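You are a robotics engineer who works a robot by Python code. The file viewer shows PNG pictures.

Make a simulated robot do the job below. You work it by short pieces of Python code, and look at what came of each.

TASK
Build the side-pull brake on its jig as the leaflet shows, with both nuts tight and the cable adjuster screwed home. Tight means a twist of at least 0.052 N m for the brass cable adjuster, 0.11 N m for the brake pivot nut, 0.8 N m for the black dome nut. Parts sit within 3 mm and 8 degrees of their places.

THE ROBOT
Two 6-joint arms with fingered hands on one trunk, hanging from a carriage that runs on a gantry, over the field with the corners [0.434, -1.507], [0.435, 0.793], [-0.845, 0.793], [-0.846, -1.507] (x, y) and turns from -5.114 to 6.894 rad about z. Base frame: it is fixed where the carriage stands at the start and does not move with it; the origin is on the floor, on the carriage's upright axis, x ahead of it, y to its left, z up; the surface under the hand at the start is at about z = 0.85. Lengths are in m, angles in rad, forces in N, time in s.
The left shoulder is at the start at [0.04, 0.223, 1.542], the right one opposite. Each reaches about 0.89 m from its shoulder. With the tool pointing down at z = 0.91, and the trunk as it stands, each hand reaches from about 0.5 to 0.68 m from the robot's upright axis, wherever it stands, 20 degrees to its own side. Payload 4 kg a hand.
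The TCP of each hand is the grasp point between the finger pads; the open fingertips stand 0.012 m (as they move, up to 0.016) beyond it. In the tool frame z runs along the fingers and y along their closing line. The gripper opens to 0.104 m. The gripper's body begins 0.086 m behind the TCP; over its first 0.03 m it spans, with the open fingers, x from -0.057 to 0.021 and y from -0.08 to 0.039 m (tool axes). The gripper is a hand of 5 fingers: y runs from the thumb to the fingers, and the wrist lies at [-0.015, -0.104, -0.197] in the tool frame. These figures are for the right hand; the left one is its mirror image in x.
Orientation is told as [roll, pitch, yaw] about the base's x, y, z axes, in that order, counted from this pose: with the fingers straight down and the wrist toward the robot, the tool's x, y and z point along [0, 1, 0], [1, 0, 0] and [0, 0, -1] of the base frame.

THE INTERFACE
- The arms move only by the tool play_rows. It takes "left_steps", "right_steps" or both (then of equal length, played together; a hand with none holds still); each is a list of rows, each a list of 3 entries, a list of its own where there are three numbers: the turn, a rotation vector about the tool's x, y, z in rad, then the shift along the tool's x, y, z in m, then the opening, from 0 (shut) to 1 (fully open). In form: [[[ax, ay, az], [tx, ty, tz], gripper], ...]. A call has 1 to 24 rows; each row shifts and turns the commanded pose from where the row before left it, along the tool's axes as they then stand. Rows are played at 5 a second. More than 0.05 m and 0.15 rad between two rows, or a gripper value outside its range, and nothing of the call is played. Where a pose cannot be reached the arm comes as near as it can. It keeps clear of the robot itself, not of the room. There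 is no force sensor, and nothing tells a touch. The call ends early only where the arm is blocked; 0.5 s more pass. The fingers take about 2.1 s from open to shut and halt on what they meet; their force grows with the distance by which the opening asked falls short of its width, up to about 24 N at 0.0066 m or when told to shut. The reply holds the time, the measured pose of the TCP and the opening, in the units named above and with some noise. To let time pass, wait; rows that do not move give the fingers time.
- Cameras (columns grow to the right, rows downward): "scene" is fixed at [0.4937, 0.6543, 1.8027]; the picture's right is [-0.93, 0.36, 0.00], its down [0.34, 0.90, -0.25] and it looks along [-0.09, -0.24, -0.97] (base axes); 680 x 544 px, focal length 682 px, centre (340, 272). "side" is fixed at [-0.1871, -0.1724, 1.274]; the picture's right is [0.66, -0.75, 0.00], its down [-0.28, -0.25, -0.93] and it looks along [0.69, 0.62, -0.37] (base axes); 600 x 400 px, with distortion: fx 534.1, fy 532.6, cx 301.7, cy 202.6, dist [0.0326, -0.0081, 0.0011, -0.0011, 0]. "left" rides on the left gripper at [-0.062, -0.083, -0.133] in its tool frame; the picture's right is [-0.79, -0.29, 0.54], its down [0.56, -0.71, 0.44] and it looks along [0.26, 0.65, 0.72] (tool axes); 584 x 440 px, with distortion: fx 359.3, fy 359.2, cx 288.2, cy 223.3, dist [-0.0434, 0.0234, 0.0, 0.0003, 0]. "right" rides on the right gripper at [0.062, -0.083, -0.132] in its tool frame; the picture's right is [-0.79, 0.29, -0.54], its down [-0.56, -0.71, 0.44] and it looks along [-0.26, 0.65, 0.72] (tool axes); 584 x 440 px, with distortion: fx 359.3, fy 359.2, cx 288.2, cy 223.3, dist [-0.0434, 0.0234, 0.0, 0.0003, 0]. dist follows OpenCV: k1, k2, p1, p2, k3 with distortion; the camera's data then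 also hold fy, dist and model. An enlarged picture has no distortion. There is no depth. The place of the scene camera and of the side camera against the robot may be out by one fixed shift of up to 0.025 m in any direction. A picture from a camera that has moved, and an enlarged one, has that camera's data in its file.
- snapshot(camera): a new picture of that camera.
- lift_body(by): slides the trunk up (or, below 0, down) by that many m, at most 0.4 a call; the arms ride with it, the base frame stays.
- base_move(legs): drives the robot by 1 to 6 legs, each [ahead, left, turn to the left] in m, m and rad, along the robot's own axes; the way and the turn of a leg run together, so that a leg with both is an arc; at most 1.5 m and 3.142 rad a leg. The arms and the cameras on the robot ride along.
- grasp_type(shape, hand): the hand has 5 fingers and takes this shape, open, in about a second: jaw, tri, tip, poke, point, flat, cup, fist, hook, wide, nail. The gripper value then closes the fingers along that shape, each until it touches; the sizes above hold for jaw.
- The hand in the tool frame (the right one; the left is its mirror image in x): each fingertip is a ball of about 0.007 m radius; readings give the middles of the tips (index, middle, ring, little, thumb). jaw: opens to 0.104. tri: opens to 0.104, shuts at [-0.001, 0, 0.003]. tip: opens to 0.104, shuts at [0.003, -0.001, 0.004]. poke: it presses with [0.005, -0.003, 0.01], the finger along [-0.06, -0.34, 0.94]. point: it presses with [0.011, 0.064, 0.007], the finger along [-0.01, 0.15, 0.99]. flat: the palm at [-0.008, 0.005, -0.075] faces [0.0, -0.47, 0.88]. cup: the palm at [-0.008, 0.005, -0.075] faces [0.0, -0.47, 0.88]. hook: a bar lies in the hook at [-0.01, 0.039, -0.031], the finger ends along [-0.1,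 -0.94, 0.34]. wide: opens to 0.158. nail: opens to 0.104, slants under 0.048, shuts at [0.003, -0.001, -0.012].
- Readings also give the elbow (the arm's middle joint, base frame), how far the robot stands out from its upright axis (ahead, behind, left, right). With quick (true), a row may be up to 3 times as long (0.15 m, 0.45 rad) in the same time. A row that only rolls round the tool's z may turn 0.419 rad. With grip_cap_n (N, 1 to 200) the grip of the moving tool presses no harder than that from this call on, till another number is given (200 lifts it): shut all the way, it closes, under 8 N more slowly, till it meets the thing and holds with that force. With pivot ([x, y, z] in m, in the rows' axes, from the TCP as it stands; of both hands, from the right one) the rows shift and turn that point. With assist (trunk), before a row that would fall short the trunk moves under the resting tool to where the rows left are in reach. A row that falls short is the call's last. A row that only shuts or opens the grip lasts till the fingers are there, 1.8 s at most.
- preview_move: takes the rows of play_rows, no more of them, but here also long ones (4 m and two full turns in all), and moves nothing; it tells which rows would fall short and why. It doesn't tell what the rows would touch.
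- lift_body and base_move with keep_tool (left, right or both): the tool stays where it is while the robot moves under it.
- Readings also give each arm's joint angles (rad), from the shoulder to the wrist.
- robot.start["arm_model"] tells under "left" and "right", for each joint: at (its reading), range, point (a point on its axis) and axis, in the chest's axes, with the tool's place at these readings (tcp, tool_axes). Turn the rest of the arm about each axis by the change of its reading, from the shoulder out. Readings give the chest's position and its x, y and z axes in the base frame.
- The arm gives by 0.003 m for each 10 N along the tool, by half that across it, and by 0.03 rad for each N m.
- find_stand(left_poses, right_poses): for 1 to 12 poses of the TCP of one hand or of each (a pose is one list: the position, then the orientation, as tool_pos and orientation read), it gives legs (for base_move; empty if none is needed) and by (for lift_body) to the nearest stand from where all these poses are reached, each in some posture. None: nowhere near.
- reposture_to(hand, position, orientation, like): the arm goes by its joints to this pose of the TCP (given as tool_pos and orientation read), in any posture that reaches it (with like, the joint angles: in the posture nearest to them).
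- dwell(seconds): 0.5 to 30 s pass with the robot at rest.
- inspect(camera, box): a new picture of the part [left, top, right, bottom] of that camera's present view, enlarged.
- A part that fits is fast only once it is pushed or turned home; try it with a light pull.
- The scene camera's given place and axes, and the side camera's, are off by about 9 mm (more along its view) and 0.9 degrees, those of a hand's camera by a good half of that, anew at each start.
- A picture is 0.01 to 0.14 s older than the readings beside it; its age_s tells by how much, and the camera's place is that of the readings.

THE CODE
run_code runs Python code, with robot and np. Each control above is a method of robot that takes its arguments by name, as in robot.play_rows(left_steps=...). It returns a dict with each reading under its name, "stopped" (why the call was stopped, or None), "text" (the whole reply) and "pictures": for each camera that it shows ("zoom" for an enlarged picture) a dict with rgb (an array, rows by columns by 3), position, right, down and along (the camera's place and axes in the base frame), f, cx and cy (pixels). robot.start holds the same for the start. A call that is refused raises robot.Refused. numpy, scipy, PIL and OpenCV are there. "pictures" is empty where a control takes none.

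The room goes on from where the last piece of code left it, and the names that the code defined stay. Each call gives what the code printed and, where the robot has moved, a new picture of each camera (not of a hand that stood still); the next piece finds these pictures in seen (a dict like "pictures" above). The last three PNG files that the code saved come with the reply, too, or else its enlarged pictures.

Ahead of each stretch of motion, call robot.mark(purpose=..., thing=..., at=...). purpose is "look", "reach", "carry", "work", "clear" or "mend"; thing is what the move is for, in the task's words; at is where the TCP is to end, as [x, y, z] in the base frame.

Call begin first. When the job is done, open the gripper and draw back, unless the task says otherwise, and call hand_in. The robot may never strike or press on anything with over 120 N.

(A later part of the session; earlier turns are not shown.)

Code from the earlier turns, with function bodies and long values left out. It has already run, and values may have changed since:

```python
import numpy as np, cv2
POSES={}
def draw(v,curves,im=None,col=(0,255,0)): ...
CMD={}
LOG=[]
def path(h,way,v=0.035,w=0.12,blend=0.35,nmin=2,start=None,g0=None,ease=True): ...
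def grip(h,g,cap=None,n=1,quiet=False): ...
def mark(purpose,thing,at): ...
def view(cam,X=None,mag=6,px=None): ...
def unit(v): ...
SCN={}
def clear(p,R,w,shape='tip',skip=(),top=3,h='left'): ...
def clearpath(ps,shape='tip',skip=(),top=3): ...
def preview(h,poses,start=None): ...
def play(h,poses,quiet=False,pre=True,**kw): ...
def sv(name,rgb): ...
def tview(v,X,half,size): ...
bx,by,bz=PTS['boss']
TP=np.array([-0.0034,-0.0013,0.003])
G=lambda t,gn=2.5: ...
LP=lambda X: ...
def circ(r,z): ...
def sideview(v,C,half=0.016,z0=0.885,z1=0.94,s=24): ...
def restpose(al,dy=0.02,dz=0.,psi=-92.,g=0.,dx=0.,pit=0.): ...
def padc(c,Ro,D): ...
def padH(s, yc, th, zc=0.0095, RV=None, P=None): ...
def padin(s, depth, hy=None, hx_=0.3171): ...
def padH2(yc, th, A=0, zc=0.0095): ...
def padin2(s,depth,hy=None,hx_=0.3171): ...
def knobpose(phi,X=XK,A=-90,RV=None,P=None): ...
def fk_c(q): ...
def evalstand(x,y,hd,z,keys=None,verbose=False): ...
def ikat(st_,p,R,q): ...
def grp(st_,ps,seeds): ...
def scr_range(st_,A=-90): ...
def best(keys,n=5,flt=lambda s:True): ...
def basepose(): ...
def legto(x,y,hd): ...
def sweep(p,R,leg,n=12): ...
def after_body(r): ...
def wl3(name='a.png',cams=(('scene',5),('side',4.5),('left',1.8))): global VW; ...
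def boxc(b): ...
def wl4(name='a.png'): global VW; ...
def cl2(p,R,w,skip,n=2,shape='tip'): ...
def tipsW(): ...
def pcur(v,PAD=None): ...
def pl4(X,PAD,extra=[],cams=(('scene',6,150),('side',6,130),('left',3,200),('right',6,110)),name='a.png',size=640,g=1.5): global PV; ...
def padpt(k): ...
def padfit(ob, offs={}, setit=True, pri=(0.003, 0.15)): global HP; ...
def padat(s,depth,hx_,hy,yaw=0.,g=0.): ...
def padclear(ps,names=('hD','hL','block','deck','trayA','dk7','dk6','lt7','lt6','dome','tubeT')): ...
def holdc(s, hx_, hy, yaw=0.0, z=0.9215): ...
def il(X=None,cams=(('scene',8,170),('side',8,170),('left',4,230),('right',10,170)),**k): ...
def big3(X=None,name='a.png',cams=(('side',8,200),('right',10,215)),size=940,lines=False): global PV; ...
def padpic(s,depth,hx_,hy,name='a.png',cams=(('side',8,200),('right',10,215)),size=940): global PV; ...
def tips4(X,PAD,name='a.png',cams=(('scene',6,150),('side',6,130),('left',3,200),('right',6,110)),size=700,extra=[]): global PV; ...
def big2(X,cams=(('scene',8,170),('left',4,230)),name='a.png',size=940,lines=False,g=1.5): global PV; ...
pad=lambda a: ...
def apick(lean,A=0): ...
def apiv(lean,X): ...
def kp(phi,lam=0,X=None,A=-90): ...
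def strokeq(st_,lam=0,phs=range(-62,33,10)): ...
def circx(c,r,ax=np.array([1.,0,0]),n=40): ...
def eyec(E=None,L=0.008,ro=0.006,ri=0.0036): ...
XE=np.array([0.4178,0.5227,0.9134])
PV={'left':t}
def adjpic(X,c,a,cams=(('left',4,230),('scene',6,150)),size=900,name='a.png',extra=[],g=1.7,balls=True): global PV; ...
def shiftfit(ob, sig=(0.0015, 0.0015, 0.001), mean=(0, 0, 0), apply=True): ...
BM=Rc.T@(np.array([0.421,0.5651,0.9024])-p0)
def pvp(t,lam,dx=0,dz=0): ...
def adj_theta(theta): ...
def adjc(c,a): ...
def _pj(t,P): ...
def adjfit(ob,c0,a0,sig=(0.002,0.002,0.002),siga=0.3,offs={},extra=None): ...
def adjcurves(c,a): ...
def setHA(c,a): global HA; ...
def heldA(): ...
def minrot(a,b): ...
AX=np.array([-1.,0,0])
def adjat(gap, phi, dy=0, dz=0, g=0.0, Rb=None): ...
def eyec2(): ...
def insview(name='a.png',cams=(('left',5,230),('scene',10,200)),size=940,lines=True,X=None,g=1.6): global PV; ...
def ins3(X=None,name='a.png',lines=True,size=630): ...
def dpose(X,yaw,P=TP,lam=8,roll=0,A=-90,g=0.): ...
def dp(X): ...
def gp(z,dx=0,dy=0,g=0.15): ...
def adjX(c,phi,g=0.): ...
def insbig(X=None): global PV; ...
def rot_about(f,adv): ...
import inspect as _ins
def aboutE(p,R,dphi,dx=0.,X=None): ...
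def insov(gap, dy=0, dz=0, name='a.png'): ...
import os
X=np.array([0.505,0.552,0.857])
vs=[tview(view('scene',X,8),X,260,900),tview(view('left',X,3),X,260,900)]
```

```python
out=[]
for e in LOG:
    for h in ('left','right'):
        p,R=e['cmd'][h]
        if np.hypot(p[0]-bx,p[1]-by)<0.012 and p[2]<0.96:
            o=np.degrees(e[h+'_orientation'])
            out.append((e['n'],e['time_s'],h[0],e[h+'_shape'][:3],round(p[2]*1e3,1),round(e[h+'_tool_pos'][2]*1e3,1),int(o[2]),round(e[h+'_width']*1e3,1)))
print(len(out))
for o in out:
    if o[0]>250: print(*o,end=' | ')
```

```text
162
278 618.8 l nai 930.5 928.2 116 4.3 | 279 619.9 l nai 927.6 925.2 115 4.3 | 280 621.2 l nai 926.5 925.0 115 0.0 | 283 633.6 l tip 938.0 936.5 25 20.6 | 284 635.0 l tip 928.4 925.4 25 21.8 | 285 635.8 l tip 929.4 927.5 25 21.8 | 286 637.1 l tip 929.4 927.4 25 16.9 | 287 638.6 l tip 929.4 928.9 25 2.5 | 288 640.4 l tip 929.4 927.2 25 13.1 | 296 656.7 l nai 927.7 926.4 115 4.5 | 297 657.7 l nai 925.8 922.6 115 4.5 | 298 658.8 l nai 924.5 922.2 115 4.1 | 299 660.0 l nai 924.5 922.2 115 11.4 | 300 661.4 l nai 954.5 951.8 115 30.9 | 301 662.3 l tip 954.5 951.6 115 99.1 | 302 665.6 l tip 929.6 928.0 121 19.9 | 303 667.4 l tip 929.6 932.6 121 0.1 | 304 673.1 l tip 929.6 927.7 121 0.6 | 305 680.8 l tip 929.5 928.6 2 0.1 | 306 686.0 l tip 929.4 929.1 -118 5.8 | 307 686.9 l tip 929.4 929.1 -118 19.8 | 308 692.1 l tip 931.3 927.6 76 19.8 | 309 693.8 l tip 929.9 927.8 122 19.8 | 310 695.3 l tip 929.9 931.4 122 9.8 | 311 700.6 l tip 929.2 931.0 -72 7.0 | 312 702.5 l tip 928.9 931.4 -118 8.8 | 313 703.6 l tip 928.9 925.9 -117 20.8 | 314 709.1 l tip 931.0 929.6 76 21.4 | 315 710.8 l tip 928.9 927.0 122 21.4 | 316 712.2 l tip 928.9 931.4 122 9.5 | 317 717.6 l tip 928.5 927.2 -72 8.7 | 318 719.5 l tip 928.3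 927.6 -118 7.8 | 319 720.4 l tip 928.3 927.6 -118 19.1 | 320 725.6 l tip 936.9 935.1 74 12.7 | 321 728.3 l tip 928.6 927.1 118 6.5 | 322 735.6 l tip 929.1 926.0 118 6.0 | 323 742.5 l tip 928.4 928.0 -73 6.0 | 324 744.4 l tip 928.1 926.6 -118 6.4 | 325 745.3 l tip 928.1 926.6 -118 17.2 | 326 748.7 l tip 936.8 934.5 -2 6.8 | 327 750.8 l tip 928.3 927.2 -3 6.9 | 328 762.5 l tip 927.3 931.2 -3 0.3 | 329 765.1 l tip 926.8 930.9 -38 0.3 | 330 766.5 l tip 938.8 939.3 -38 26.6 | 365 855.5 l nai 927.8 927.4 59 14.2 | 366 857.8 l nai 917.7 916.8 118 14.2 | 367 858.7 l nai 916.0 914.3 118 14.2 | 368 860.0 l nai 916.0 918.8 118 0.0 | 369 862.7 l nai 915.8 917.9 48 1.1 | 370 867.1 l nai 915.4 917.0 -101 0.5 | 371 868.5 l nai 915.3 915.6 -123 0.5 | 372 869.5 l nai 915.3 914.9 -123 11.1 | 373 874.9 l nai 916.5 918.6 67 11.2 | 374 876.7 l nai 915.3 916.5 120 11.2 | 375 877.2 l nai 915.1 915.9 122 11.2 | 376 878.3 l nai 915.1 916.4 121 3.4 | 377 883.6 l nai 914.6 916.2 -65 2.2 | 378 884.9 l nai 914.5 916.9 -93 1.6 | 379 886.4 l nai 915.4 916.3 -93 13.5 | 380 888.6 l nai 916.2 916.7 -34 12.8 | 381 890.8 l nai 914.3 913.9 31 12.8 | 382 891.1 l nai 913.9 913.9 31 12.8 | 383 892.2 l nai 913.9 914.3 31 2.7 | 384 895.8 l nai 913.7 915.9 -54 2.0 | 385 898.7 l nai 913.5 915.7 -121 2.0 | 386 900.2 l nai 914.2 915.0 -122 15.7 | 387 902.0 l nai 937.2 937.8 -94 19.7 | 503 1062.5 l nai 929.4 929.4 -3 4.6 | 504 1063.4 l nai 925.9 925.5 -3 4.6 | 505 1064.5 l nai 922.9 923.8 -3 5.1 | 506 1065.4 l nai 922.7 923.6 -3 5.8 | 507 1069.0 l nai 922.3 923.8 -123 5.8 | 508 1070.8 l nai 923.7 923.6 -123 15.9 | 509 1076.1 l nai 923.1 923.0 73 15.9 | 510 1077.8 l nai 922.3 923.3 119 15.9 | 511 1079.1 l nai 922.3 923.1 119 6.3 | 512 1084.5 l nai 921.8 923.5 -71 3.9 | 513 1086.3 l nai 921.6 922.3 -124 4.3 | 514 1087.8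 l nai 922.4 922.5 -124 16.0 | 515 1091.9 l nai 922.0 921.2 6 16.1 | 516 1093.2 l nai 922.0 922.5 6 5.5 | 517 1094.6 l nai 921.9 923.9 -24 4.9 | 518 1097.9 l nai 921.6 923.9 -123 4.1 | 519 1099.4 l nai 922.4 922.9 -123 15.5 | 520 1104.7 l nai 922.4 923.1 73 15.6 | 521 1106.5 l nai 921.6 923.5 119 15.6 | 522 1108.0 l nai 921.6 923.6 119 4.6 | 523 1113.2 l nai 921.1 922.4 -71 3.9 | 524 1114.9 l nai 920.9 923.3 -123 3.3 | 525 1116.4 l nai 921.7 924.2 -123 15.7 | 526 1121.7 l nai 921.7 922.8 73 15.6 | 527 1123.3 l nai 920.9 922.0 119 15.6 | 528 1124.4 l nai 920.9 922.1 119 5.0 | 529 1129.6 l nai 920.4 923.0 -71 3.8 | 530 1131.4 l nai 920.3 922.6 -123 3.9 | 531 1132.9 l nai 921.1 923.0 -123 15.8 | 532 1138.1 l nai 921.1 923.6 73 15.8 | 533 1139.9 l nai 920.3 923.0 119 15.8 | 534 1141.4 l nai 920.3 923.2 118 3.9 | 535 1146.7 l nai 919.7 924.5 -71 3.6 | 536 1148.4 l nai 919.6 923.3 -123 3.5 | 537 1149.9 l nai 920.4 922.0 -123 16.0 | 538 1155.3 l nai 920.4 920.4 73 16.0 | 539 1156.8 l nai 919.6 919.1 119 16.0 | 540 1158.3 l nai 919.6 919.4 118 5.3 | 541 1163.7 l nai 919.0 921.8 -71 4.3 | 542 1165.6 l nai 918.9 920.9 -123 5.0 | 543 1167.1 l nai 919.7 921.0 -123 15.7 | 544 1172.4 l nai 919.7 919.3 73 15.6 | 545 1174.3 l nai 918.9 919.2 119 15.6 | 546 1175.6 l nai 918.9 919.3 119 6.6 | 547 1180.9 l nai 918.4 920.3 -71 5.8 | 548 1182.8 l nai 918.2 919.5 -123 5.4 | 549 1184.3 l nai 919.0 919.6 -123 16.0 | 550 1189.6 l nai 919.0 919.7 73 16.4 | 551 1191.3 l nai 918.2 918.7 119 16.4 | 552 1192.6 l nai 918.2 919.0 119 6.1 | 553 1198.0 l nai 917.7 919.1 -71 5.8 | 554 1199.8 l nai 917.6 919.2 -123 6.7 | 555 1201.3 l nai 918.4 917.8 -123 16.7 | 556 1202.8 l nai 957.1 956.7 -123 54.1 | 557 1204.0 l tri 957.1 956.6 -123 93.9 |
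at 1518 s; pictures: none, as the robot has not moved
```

```python
for e in LOG[738:]:
    p,R=e['cmd']['left']; f=np.array(e['left_fingertips'])*1e3
    print(e['n'],e['time_s'],e['left_shape'],(p*1e3).round(1),np.degrees(e['left_orientation']).round(0),round(e['left_width']*1e3,1),f[0].round(1),f[4].round(1))
```

```text
739 1421.6 tip [318.1 451.9 951. ] [-45.  13.  16.] 2.5 [-6.1  5.7  4.1] [ 1.4 -8.7  2. ]
740 1423.1 tip [318.1 449.3 936. ] [-44.  13.  18.] 2.8 [-6.1  5.7  4.1] [ 1.4 -8.7  2. ]
741 1424.0 tip [318.1 448.8 929.5] [-44.  13.  18.] 2.8 [-6.1  5.7  4.1] [ 1.4 -8.7  2. ]
742 1425.5 tip [318.1 448.8 929.5] [-44.  13.  18.] 13.6 [-6.8 13.7  3.9] [  0.9 -16.4   2.5]
743 1427.3 tip [301.4 443.4 935. ] [-44.  13.  18.] 14.8 [-7.6 13.1  4. ] [ -0.1 -16.1   3.5]
744 1430.7 tip [457.4 300.  890.7] [-27.  10.  10.] 13.9 [-7.6 13.1  4. ] [ -0.1 -14.4   2.9]
745 1432.1 tip [457.6 300.  868.7] [-27.  10.  10.] 13.9 [-7.6 13.1  4. ] [ -0.1 -14.4   2.9]
746 1433.4 tip [457.6 300.  868.7] [-27.  10.  10.] 5.9 [-6.   7.2  3.9] [ 0.9 -9.1  1.9]
747 1434.9 tip [459.1 301.  898.7] [-26.  10.   9.] 6.4 [-6.   7.2  3.9] [-0.3 -9.6  2. ]
748 1439.2 tip [315.5 478.5 964. ] [ 59. -24.  10.] 6.5 [-6.   7.2  3.9] [-0.3 -9.6  2. ]
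749 1440.4 tip [315.7 478.3 957. ] [ 59. -24.  10.] 6.6 [-6.   7.2  3.9] [-0.4 -9.2  1.8]
750 1441.9 tip [316.  477.2 957.6] [ 59. -20.   7.] 6.6 [-6.   7.2  3.9] [-0.4 -9.2  1.8]
751 1442.8 tip [316.3 477.3 951.9] [ 59. -20.   7.] 7.3 [-6.2  6.   2.9] [-0.9 -8.2  1.6]
752 1444.2 tip [316.  478.2 937.9] [ 59. -20.   7.] 7.2 [-6.2  6.   2.9] [-0.9 -8.2  1.6]
753 1445.2 tip [316.  478.5 933.9] [ 59. -20.   7.] 7.2 [-6.2  6.   2.9] [ 0.  -8.1  2. ]
754 1446.7 tip [316.  478.5 933.9] [ 59. -20.   7.] 12.5 [-6.9 13.1  4. ] [  0.3 -15.4   3.3]
755 1448.6 tip [331.  482.7 941.1] [ 59. -20.   7.] 14.1 [-6.8 14.1  3.4] [  0.4 -14.8   3.3]
756 1452.1 tip [298.3 355.5 981.3] [-6.  2. 38.] 21.9 [-6.7 16.6  3.4] [  0.3 -19.5   2.3]
757 1454.5 tip [298.3 355.5 981.3] [-6.  2. 16.] 21.9 [-6.7 16.6  3.4] [  0.3 -19.5   2.3]
758 1457.0 tip [417.3 547.9 891.1] [-6.  2. 17.] 20.5 [-6.7 16.6  3.4] [ -0.8 -17.3   2.4]
759 1458.2 tip [416.8 545.5 876.7] [-6.  2. 17.] 15.5 [-7.6 13.8  3.3] [ -0.9 -15.5   3.3]
760 1458.8 tip [416.8 546.1 877.4] [-6.  2. 17.] 16.8 [-7.1 15.2  3.9] [ -0.9 -15.5   3.3]
761 1460.1 tip [416.8 546.1 877.4] [-6.  2. 17.] 8.7 [-5.6 10.6  3.8] [  1.3 -10.3   3. ]
762 1461.8 tip [420.8 568.1 905.4] [-6.  2. 16.] 9.3 [-6.2  9.1  3.5] [  1.3 -10.3   3. ]
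763 1465.6 tip [428.5 588.4 878.6] [-25.   9. -72.] 9.4 [-6.2  9.1  3.5] [  0.7 -11.2   2.8]
764 1467.6 tip [435.5 588.4 874.6] [ -8.   3. -70.] 10.0 [-6.2  9.1  3.5] [ -0.1 -12.3   2.8]
765 1468.9 tip [438.5 588.4 874.9] [ -8.   3. -70.] 15.1 [-5.8 13.   4.3] [ -0.4 -14.7   2.8]
766 1470.4 tip [445.9 588.7 869.3] [ -7.   3. -68.] 15.6 [-5.8 13.   4.3] [ -0.4 -14.7   2.8]
767 1471.2 tip [446.2 588.7 868.8] [ -8.   3. -69.] 13.9 [-7.7 11.8  4.1] [ -0.4 -14.7   2.8]
768 1472.3 tip [446.2 588.7 868.8] [ -8.   3. -68.] 9.7 [-5.   9.   4.2] [  0.5 -12.3   2.2]
769 1475.4 tip [446.7 519.2 915.5] [ 20.  53. -54.] 9.6 [-5.   9.   4.2] [  0.5 -12.3   2.2]
770 1476.4 tip [439.7 519.2 915.5] [ 20.  53. -54.] 8.7 [-5.   9.   4.2] [ -0.2 -11.1   2.5]
771 1476.9 tip [439.2 519.2 915.5] [ 20.  53. -54.] 8.6 [-5.   9.   4.2] [ -0.2 -11.1   2.5]
772 1478.1 tip [435.7 519.2 915.5] [ 20.  53. -54.] 0.2 [-6.6  5.8  4.3] [-0.5 -8.2  3.1]
773 1481.1 tip [456.6 544.6 876.9] [ -8.   2. -97.] 0.2 [-6.1  3.4  4. ] [ 1.4 -4.4  3.1]
774 1482.2 tip [455.7 545.5 870.5] [ -8.   2. -97.] 0.2 [-6.1  3.4  4. ] [ 1.4 -4.4  3.1]
775 1484.4 tip [473.7 525.  869.7] [ -8.   2. -97.] 0.2 [-5.6  3.6  3.8] [ 2.7 -4.   2.1]
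776 1486.5 tip [443.5 553.  873.9] [ -7.   2. -70.] 0.2 [-5.6  3.6  3.8] [ 2.7 -4.   2.1]
777 1488.4 tip [457.8 545.3 868. ] [ -7.   2. -70.] 0.2 [-6.7  3.7  3.5] [ 1.5 -5.1  3.1]
778 1490.5 tip [471.3 535.3 874.7] [ -7.   2. -70.] 0.2 [-5.8  1.1  3.7] [ 2.9 -4.   2.8]
779 1494.3 tip [483.  526.4 864.6] [  -5.   -2. -103.] 14.3 [-6.4 13.9  5. ] [ -0.4 -15.    3.7]
780 1495.7 tip [483.  526.4 858.4] [  -5.   -1. -103.] 16.7 [-6.4 13.9  5. ] [ -0.4 -14.5   2. ]
781 1497.3 tip [483.  526.4 858.4] [  -5.   -1. -103.] 11.8 [-6.4 10.   3.3] [ -0.9 -12.6   2.2]
782 1498.6 tip [481.  526.4 875.4] [  -5.   -2. -103.] 10.8 [-6.5  9.5  3.7] [ -0.3 -10.9   2.7]
783 1501.2 tip [468.6 559.3 872.1] [  0.  12. -66.] 10.8 [-6.5  9.5  3.7] [ -0.3 -10.9   2.7]
784 1502.5 tip [468.6 559.3 865.8] [  0.  12. -66.] 10.1 [-6.6 10.1  3.2] [ -2.3 -11.4   3.7]
785 1503.6 tip [468.6 559.3 865.8] [  0.  12. -66.] 10.8 [-6.  12.3  3.7] [ -1.6 -12.3   2.9]
786 1505.8 tip [468.6 559.3 883.1] [  0.  12. -66.] 12.9 [-5.7 11.3  3.7] [ -0.2 -10.9   2.7]
787 1508.3 tip [443.4 523.  914.8] [ 19.  49. -63.] 11.0 [-5.7 11.3  3.7] [ -0.5 -11.6   2.5]
788 1509.6 tip [439.9 522.7 913.8] [ 13.  51. -69.] 9.8 [-5.7 11.3  3.7] [ -1.3 -12.1   3.1]
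789 1510.3 tip [439.2 522.7 913.8] [ 13.  51. -69.] 9.8 [-5.7 11.3  3.7] [ -1.3 -12.1   3.1]
790 1511.1 tip [437.9 522.7 913.8] [ 13.  51. -69.] 10.5 [-5.2  9.7  4.8] [  0.3 -10.6   1.6]
791 1511.7 tip [437.9 523.4 912.5] [ 13.  51. -69.] 10.5 [-5.2  9.7  4.8] [  0.3 -10.6   1.6]
792 1512.3 tip [436.6 523.6 912.5] [ 13.  51. -69.] 10.5 [-5.2  9.7  4.8] [  0.3 -10.6   1.6]
793 1513.2 tip [435.  524.5 912.8] [ 15.  50. -65.] 10.2 [-5.8  9.2  3.7] [-0.5 -8.9  2.1]
794 1514.0 tip [433.5 524.7 912.8] [ 15.  50. -65.] 8.3 [-5.8  9.2  3.7] [-0.2 -8.3  1.8]
795 1516.0 tip [433.2 523.7 911.6] [ -2.   7. -74.] 6.8 [-6.1  8.3  3.5] [ 1.3 -8.1  0.8]
796 1516.9 tip [433.2 523.7 911.6] [ -2.   8. -74.] 11.6 [-6.1 10.4  3.3] [  0.9 -10.2   1.8]
797 1518.0 tip [433.2 523.7 911.6] [ -3.   8. -74.] 15.7 [-7.4 15.6  2.7] [  0.1 -15.9   3.6]
at 1518 s; pictures: none, as the robot has not moved
```

```python
c0=np.array([0.5165,0.5435,0.8573]); a0=unit(np.array([-0.77,0.64,0]))
adjpic(c0+a0*0.005,c0,a0,cams=(('scene',11,180),('right',13,190),('left',4,200)),size=640,balls=False)
print([ (k,v) for k,v in SCN.items()][:3] if isinstance(SCN,dict) else SCN[:3])
print(list(SCN.keys()) if isinstance(SCN,dict) else [s[0] for s in SCN])
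```

```text
scaled a.png 0.9895833333333334
[('table', ('box', [0.272, -1.0, 0.82], [0.72, 0.722, 0.851])), ('trayA', ('box', [0.29, np.float64(0.2175731139101858), 0.85], [0.525, 0.3828, 0.859])), ('trayB', ('box', [0.29, 0.557, 0.85], [0.525, 0.708, 0.859]))]
['table', 'trayA', 'trayB', 'base', 'deck', 'railR', 'railL', 'boss', 'bigR', 'bigL', 'block', 'wall', 'post1', 'post2', 'post3', 'post4', 'tubeS', 'tubeT', 'pegS', 'pegD', 'pegD2', 'peg0', 'peg1', 'peg2', 'peg3', 'peg4', 'leaflet', 'leaflet2', 'padF', 'rivA', 'dome', 'bolt', 'rivF', 'trayW', 'hub', 'hD', 'dk0', 'dk1', 'dk2', 'dk3', 'dk4', 'dk5', 'dk6', 'dk7', 'dkt', 'dkt2', 'lt0', 'lt1', 'lt2', 'lt3', 'lt4', 'lt5', 'lt6', 'lt7', 'lev', 'eye', 'hL', 'wheel', 'restA', 'restB', 'stub', 'wrench', 'ring', 'wrench2', 'padB']
at 1518 s; pictures: a.png
```

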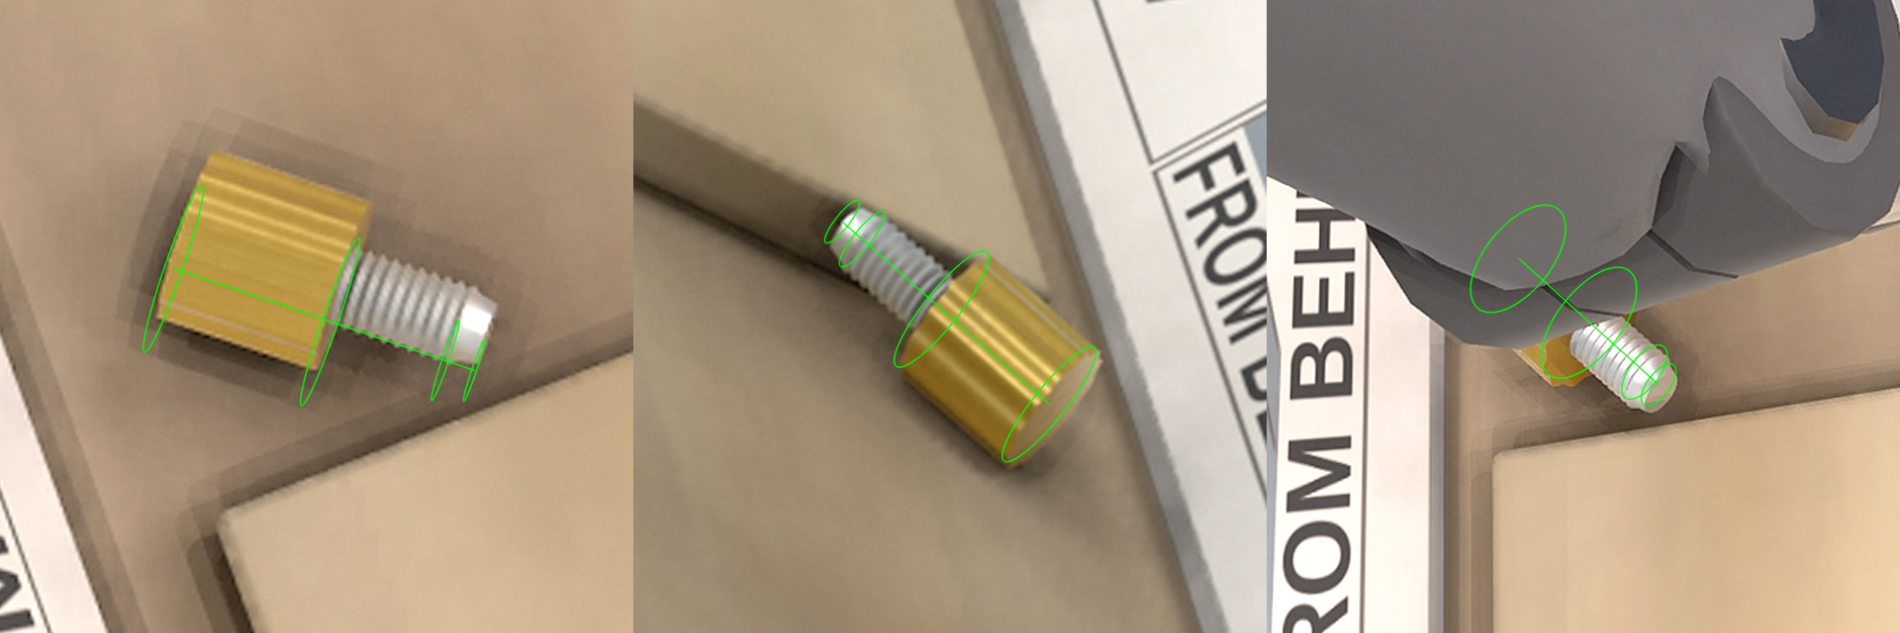

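```python
c0=np.array([0.5149,0.5414,0.8573]); a0=unit(np.array([-0.775,0.632,0]))
print(SCN['leaflet'],SCN['trayB'],SCN['base'])
ex=[np.array([[0.48,0.5572,0.8585],[0.525,0.5572,0.8585],[0.525,0.60,0.8585]]),np.array([[0.534,0.50,0.851],[0.534,0.60,0.851]])]
adjpic(c0+a0*0.0,c0,a0,cams=(('scene',9,220),('right',10,220)),size=900,balls=False,extra=ex)
SCN['adj']=('cap',c0-a0*0.002,c0+a0*0.002,0.0063) if False else None
del SCN['adj']
print(set(v[0] for v in SCN.values())); print(SCN['eye'],SCN['lev'],SCN['rivA'])
n0=np.array([a0[1],-a0[0],0]); print(n0)
yaw0=np.degrees(np.arctan2(-a0[1],-a0[0])); print(yaw0)
for roll in (0,8,15,25):
  for lam in (-15,-8,0,8):
    p,R,_=dpose(c0+[0,0,0.003],yaw0,TP,lam,roll,-86)
    print(roll,lam,clear(p,R,0.016,'tip',('table','trayB'),4))
```

```text
('obox', array([0.611 , 0.463 , 0.9825]), array([[ 0.4975,  0.    , -0.8674],
       [ 0.    ,  1.    ,  0.    ],
       [ 0.8674,  0.    ,  0.4975]]), [np.float64(0.15274897708331797), 0.213, 0.003]) ('box', [0.29, 0.557, 0.85], [0.525, 0.708, 0.859]) ('box', [0.2897, 0.394, 0.85], [0.4445, 0.548, 0.8565])
{'cyl', 'cap', 'box', 'obox'}
('cap', array([0.4136, 0.5227, 0.9134]), array([0.4142, 0.5227, 0.9134]), 0.0062) ('cap', array([0.3947, 0.4724, 0.9115]), array([0.4147, 0.5184, 0.9115]), 0.005) ('cyl', 0.436, 0.402, 0.0042, 0.8588)
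[0.632 0.775 0.   ]
-39.196688803083156
0 -15 [(3.9, 'thumb', 'leaflet'), (19.8, 'index', 'leaflet'), (20.0, 'little', 'leaflet'), (26.0, 'ring', 'leaflet')]
0 -8 [(4.1, 'thumb', 'leaflet'), (12.6, 'little', 'leaflet'), (19.7, 'index', 'leaflet'), (20.1, 'ring', 'leaflet')]
0 0 [(3.8, 'little', 'leaflet'), (4.2, 'thumb', 'leaflet'), (13.0, 'ring', 'leaflet'), (17.3, 'palm', 'leaflet')]
0 8 [(-5.1, 'little', 'leaflet'), (-0.7, 'wrist', 'leaflet'), (2.9, 'palm', 'leaflet'), (4.4, 'thumb', 'leaflet')]
8 -15 [(3.0, 'thumb', 'leaflet'), (12.5, 'little', 'leaflet'), (19.8, 'ring', 'leaflet'), (20.5, 'index', 'leaflet')]
8 -8 [(3.2, 'thumb', 'leaflet'), (5.3, 'little', 'leaflet'), (11.7, 'wrist', 'leaflet'), (14.0, 'ring', 'leaflet')]
8 0 [(-5.0, 'wrist', 'leaflet'), (-3.0, 'little', 'leaflet'), (2.3, 'palm', 'leaflet'), (3.3, 'thumb', 'leaflet')]
8 8 [(-23.5, 'wrist', 'leaflet'), (-11.8, 'palm', 'leaflet'), (-11.4, 'little', 'leaflet'), (0.2, 'ring', 'leaflet')]
15 -15 [(2.4, 'thumb', 'leaflet'), (5.7, 'little', 'leaflet'), (9.7, 'wrist', 'leaflet'), (12.9, 'palm', 'leaflet')]
15 -8 [(-7.0, 'wrist', 'leaflet'), (-1.2, 'little', 'leaflet'), (2.1, 'palm', 'leaflet'), (2.5, 'thumb', 'leaflet')]
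15 0 [(-25.2, 'wrist', 'leaflet'), (-11.0, 'palm', 'leaflet'), (-9.2, 'little', 'leaflet'), (1.9, 'ring', 'leaflet')]
15 8 [(-43.8, 'wrist', 'leaflet'), (-17.2, 'palm', 'leaflet'), (-11.9, 'little', 'leaflet'), (-4.8, 'ring', 'leaflet')]
25 -15 [(-8.9, 'wrist', 'leaflet'), (-6.3, 'palm', 'leaflet'), (-4.2, 'little', 'leaflet'), (2.3, 'thumb', 'leaflet')]
25 -8 [(-20.3, 'wrist', 'leaflet'), (-17.2, 'palm', 'leaflet'), (-10.8, 'little', 'leaflet'), (0.4, 'ring', 'leaflet')]
25 0 [(-42.4, 'wrist', 'leaflet'), (-20.7, 'palm', 'leaflet'), (-11.2, 'little', 'leaflet'), (-5.9, 'ring', 'leaflet')]
25 8 [(-49.2, 'wrist', 'leaflet'), (-18.5, 'palm', 'leaflet'), (-12.0, 'ring', 'leaflet'), (-11.8, 'little', 'leaflet')]
at 1518 s; pictures: a.png
```

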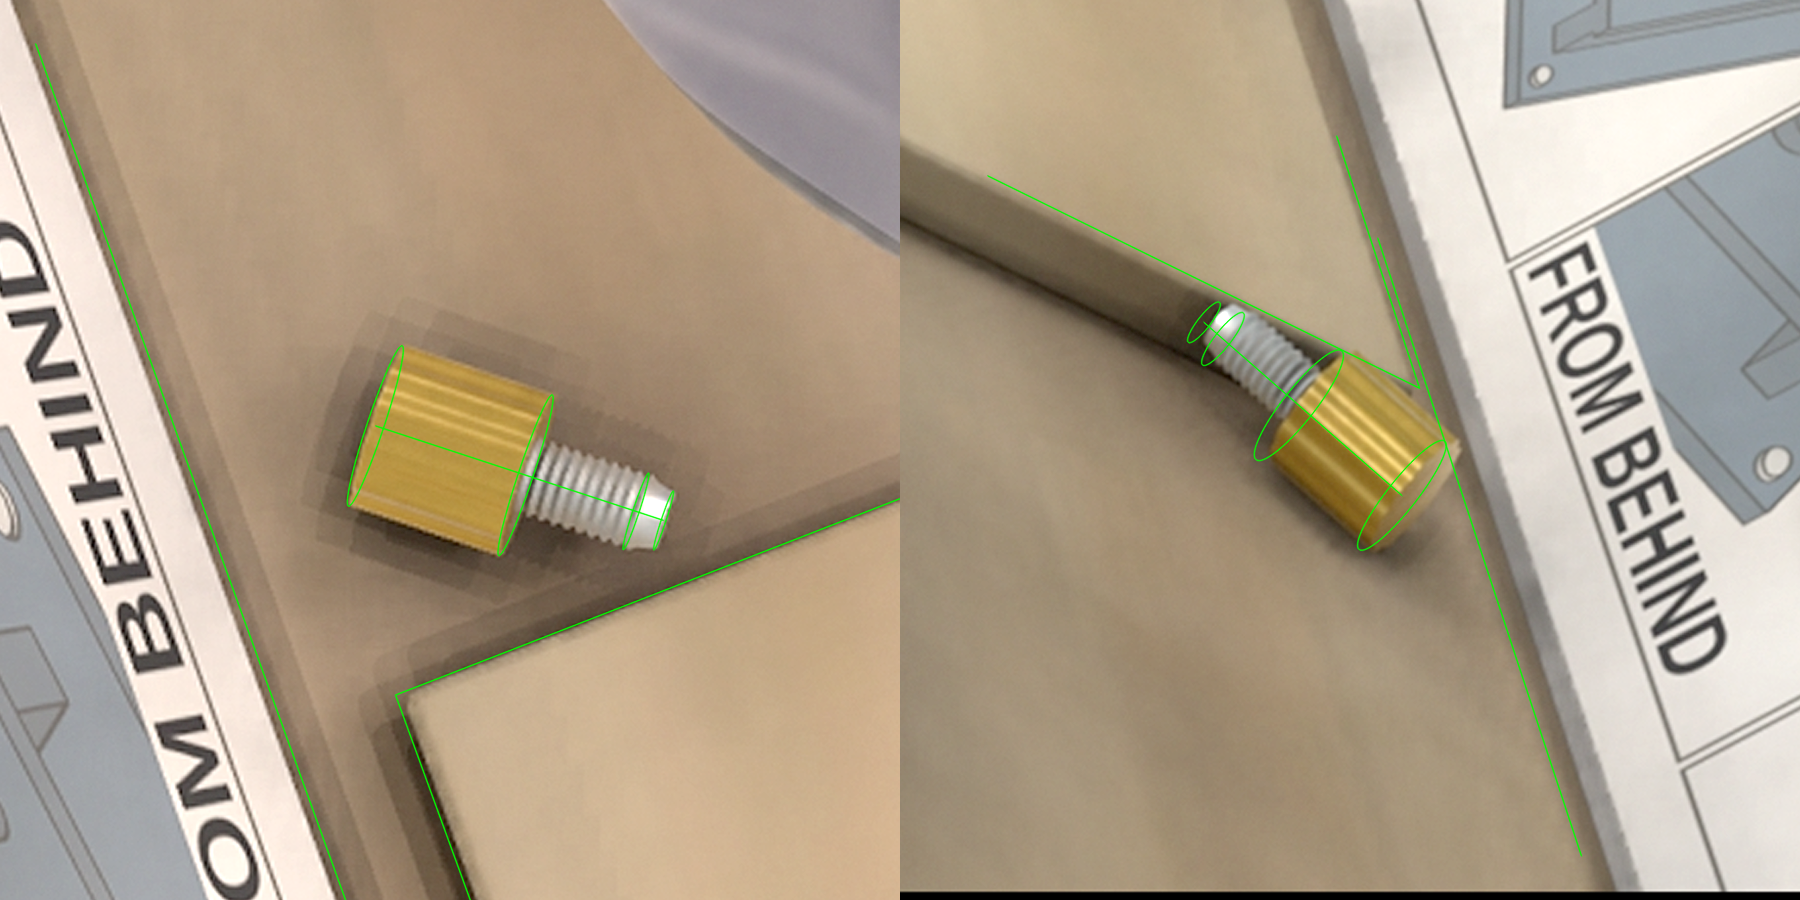

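```python
TH17=np.array([0.0,-0.0159,0.0035]); ZU=np.array([0,0,1.])
def rollpose(th,pre=0.0018,lift=0.):
    # thumb ball rolling the knob along -n0; th from -30 (ball on the +n side) to +30
    t=np.radians(th); ck=c0-n0*0.0133*(t+np.radians(30))
    X=ck+a0*0.0005-n0*0.0133*np.sin(t)+ZU*(0.0133*np.cos(t)-pre+lift)
    return dpose(X,yaw0,TH17,-10,0,-86,0.17)
p1,R1=CMD['left']
H0=rollpose(-30,0,0.007)
way=[(p1+[0.014,0.002,0.002],R1,0.17),(H0[0]+[-0.012,0,0.016],H0[1],0.17),H0]
ps=path('left',way,v=0.06,w=0.2)
print(len(ps),clearpath(ps,'tip',(),5))
for th in (-30,0,30): print(th,rollpose(th)[0].round(4),clear(*rollpose(th)[:2],0.017,'tip',(),4))
print(preview('left',ps+[rollpose(t) for t in (-30,0,30)]))
```

```text
6 [(11.0, 'thumb', 'trayB', 5), (15.5, 'thumb', 'leaflet', 5), (16.8, 'thumb', 'table', 5), (17.6, 'index', 'table', 5), (18.9, 'index', 'lev', 0)]
-30 [0.5132 0.5322 0.8714] [(4.2, 'thumb', 'trayB'), (8.0, 'thumb', 'table'), (8.8, 'index', 'table'), (11.2, 'thumb', 'leaflet')]
0 [0.5046 0.5217 0.8732] [(9.8, 'thumb', 'table'), (10.6, 'index', 'table'), (14.0, 'thumb', 'trayB'), (19.6, 'thumb', 'leaflet')]
30 [0.496  0.5111 0.8714] [(8.0, 'thumb', 'table'), (8.8, 'index', 'table'), (22.8, 'thumb', 'trayB'), (26.2, 'thumb', 'leaflet')]
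[]
at 1518 s; pictures: scene, side
```

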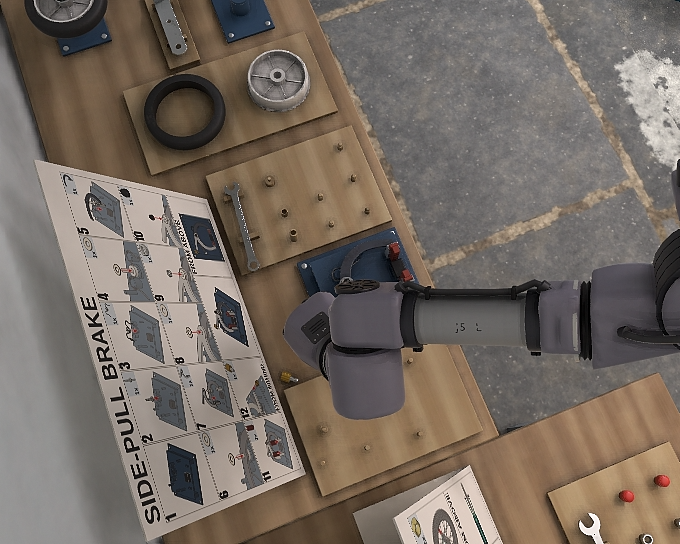

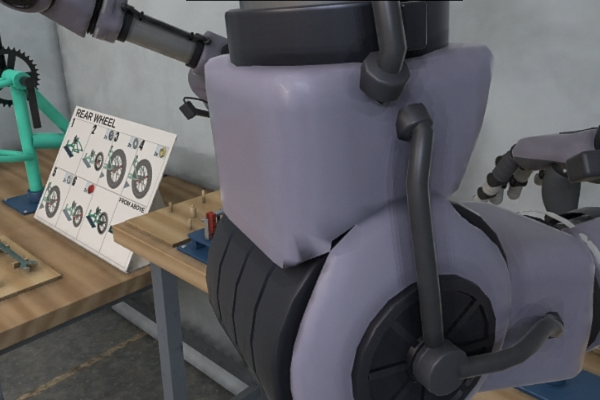

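```python
ps=path('left',way,v=0.018,w=0.1)
print(len(ps),clearpath(ps,'tip',(),5))
mark('mend','brass cable adjuster',H0[0])
r=play('left',ps,grip_cap_n=200)
print(tipsW()[[0,4]], LOG[-1]['left_fingertips'][4])
adjpic(c0+[0,0,0.006],c0,a0,cams=(('left',4,230),('right',10,220)),size=900,extra=ex)
```

```text
11 [(11.0, 'thumb', 'trayB', 10), (11.9, 'index', 'lev', 0), (12.4, 'thumb', 'eye', 0), (13.7, 'index', 'eye', 0), (15.0, 'index', 'post4', 0)]
left798 t 1520.8 cmd [0.5132 0.5322 0.8802] rpy [   9.3   -3.3 -108.7] w 0.0173 | read-cmd [-0.7  0.7 -0. ] fk-cmd [-0.1  1.   0.4] rot [ 5. -0. -0.] 
[[0.5016 0.5194 0.8773]
 [0.5185 0.5486 0.8761]] [-0.0007, -0.0174, 0.003]
at 1521 s; pictures: scene, left, side, a.png
```

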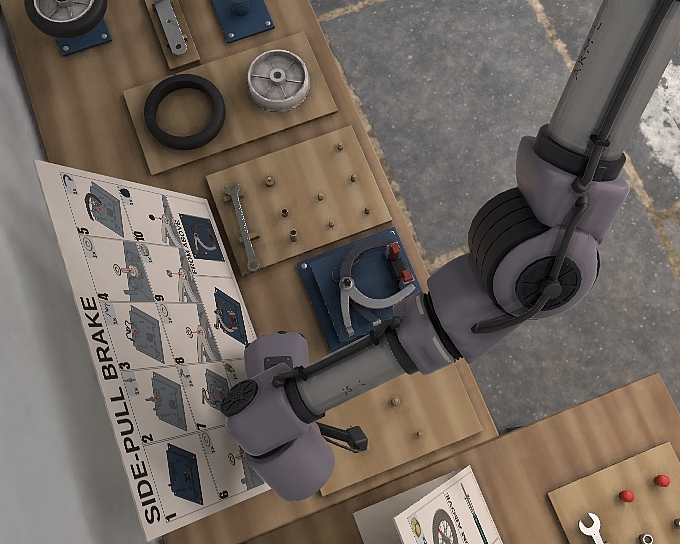

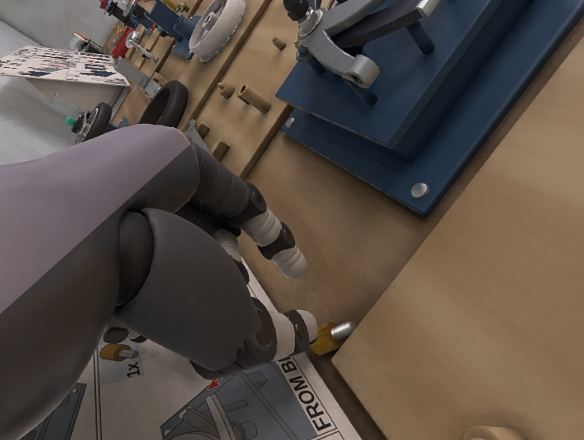

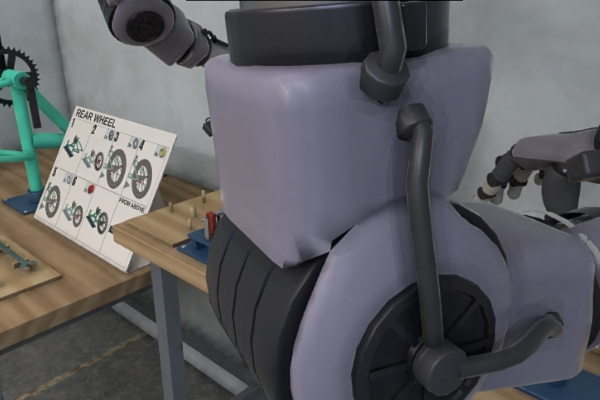

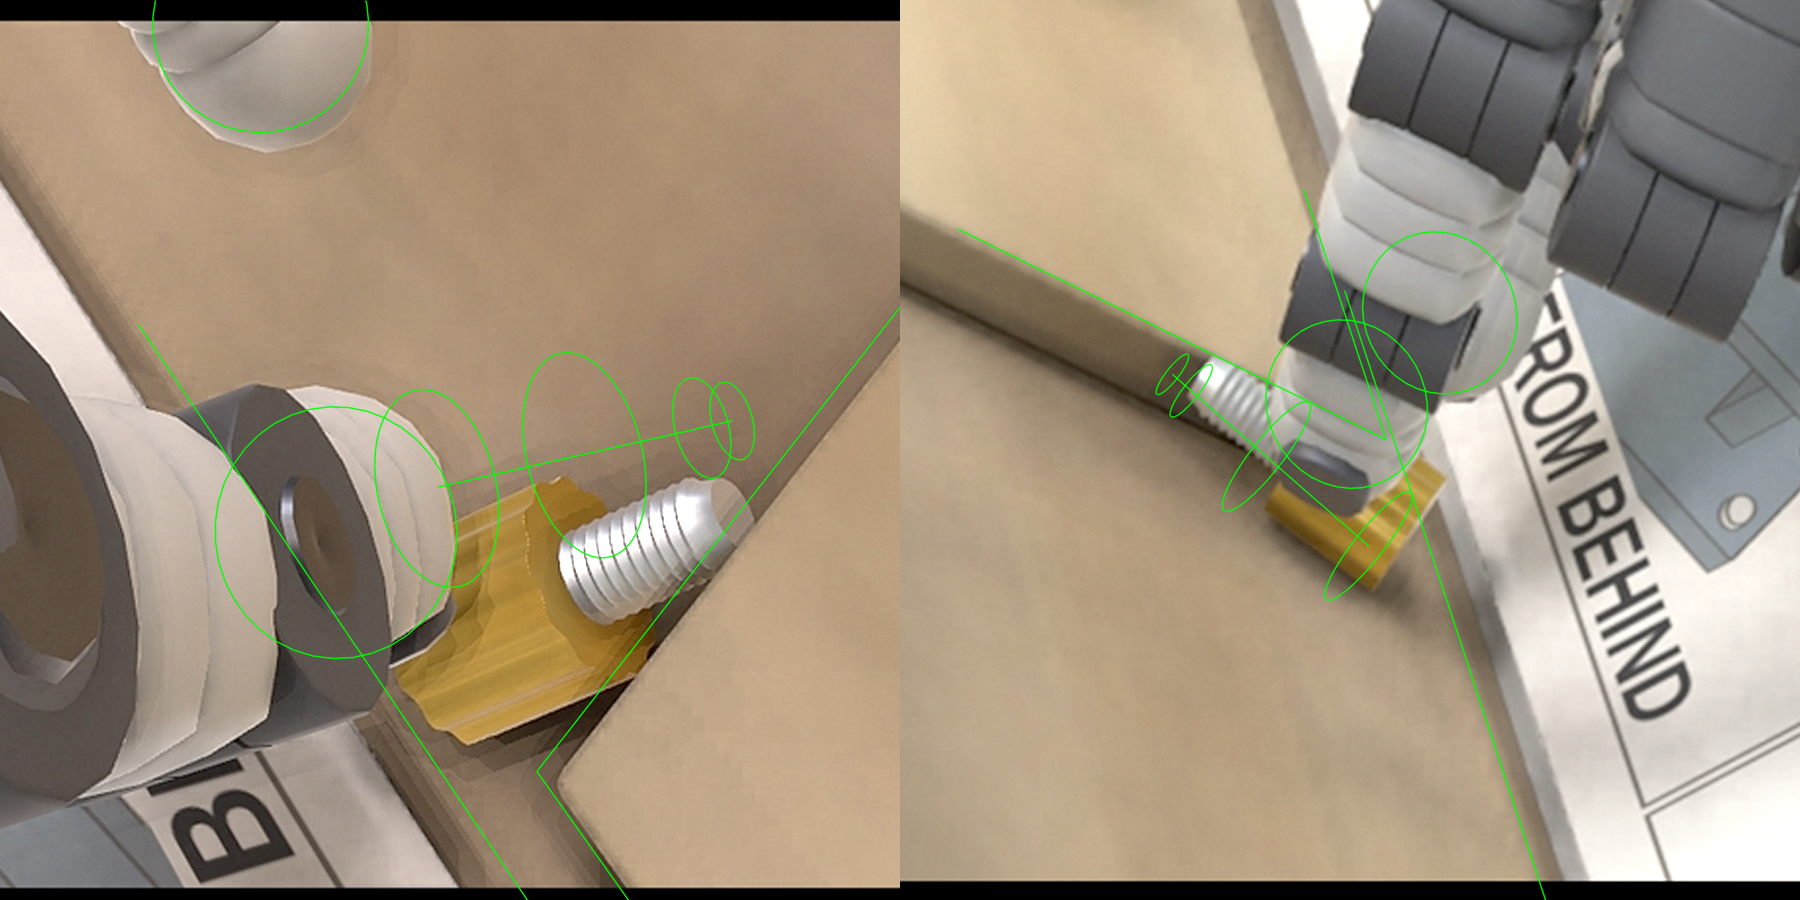

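```python
adjpic(c0+[0.004,0.005,0.002],None,a0,cams=(('left',5,200),('right',13,170)),size=940,extra=ex,balls=False)
print(robot.snapshot(camera='left').get('time_s'))
```

```text
None
at 1521 s; pictures: a.png
```

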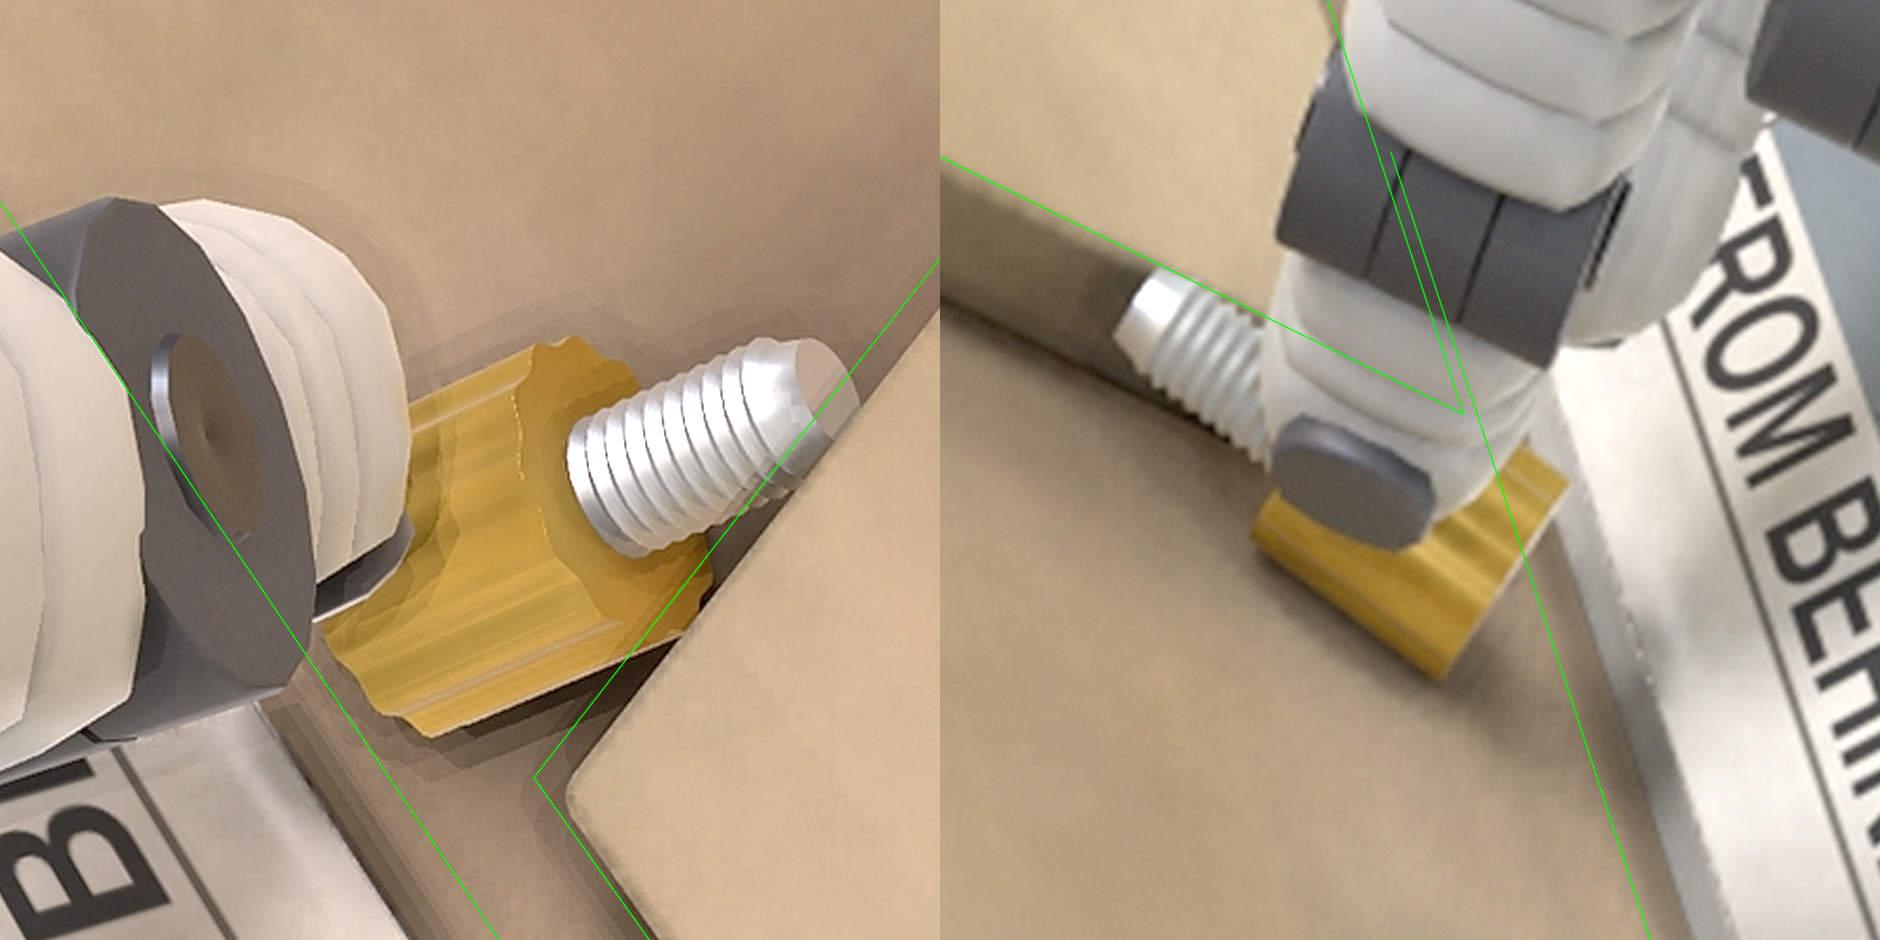

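```python
ob={'left':{'k':[(412,403),(530,345),(570,337),(637,378),(712,570),(660,642),(430,738),(322,625)],'s':[(640,386),(760,340),(800,338),(858,400),(640,558),(770,497)]},
    'right':{'k':[(312,537),(503,680),(628,482),(590,450)],'s':[(173,335),(213,270),(215,385),(322,462),(320,320)]}}
c1,a1=adjfit(ob,c0+[0.004,0.005,0],a0,sig=(0.01,0.01,0.0005),offs={'left':(32,13),'right':(25,0)},extra=lambda c,a:[a[2]/0.02])
c1L,a1L=adjfit({'left':ob['left']},c0+[0.004,0.005,0],a0,sig=(0.01,0.01,0.0001),offs={'left':(0,0)},extra=lambda c,a:[a[2]/0.02])
print(c1+a1*0.017)
```

```text
res [ 0.1  0.2 -0.2 -0.9 -0.8 -0.1  0.8  0.9  0.2 -0.1 -0.4 -1.1  0.5 -0.3  0.9  0.1 -0.5 -0.4  1.3  1.3  0.4  0.1 -0.3] c [0.5204 0.5467 0.8566] a [-0.877  0.481  0.007] shift [ 1.5  0.3 -0.7] []
res [-0.   0.1 -0.  -0.   0.1 -0.1  0.1 -0.3  0.1 -0.2 -0.2 -0.1 -0.  -0.2] c [0.5204 0.5481 0.8573] a [-0.879  0.476  0.011] shift [ 1.5  1.7 -0. ] []
[0.5055 0.5549 0.8568]
at 1521 s; pictures: none, as the robot has not moved
```

```python
c0=np.array([0.5204,0.5478,0.8573]); a0=unit(np.array([-0.879,0.476,0])); n0=np.array([a0[1],-a0[0],0])
TH17=np.array([-0.0005,-0.0168,0.003])
def rollpose(th,pre=0.0018,lift=0.,th0=-35):
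    t=np.radians(th); ck=c0-n0*0.0133*(t-np.radians(th0)); nn=-n0*np.sin(t)+ZU*np.cos(t)
    X=ck+a0*0.0005+nn*(0.0133+lift)-ZU*pre
    return dpose(X,yaw0,TH17,-12,0,-86,0.17)
ps=[rollpose(-35,0,0.006),rollpose(-35,0,0.003),rollpose(-35,0,0.001),rollpose(-35,0.001),rollpose(-35)]+[rollpose(t) for t in (-30,-21,-11,0,11,21,27,30,30)]+[rollpose(30,0.001),rollpose(30,0,0.0005),rollpose(30,0,0.002),rollpose(30,0,0.005)]
print(clearpath(ps,'tip',(),4))
mark('mend','brass cable adjuster',ps[-1][0])
r=play('left',ps)
cp=c0-n0*0.015
adjpic(cp+[0,0,0.004],cp,a0,cams=(('left',3,260),('right',8,220)),size=900,extra=ex)
```

```text
[(-0.6, 'thumb', 'trayB', 4), (6.2, 'thumb', 'leaflet', 4), (7.0, 'thumb', 'table', 4), (8.1, 'index', 'table', 4)]
left799 t 1524.9 cmd [0.503  0.5111 0.8774] rpy [  11.1   -3.8 -108.9] w 0.0163 | read-cmd [-2.1 -1.7  1.5] fk-cmd [-0.3  0.5  0.7] rot [ 8.  0. -2.]
at 1525 s; pictures: scene, left, side, a.png
```

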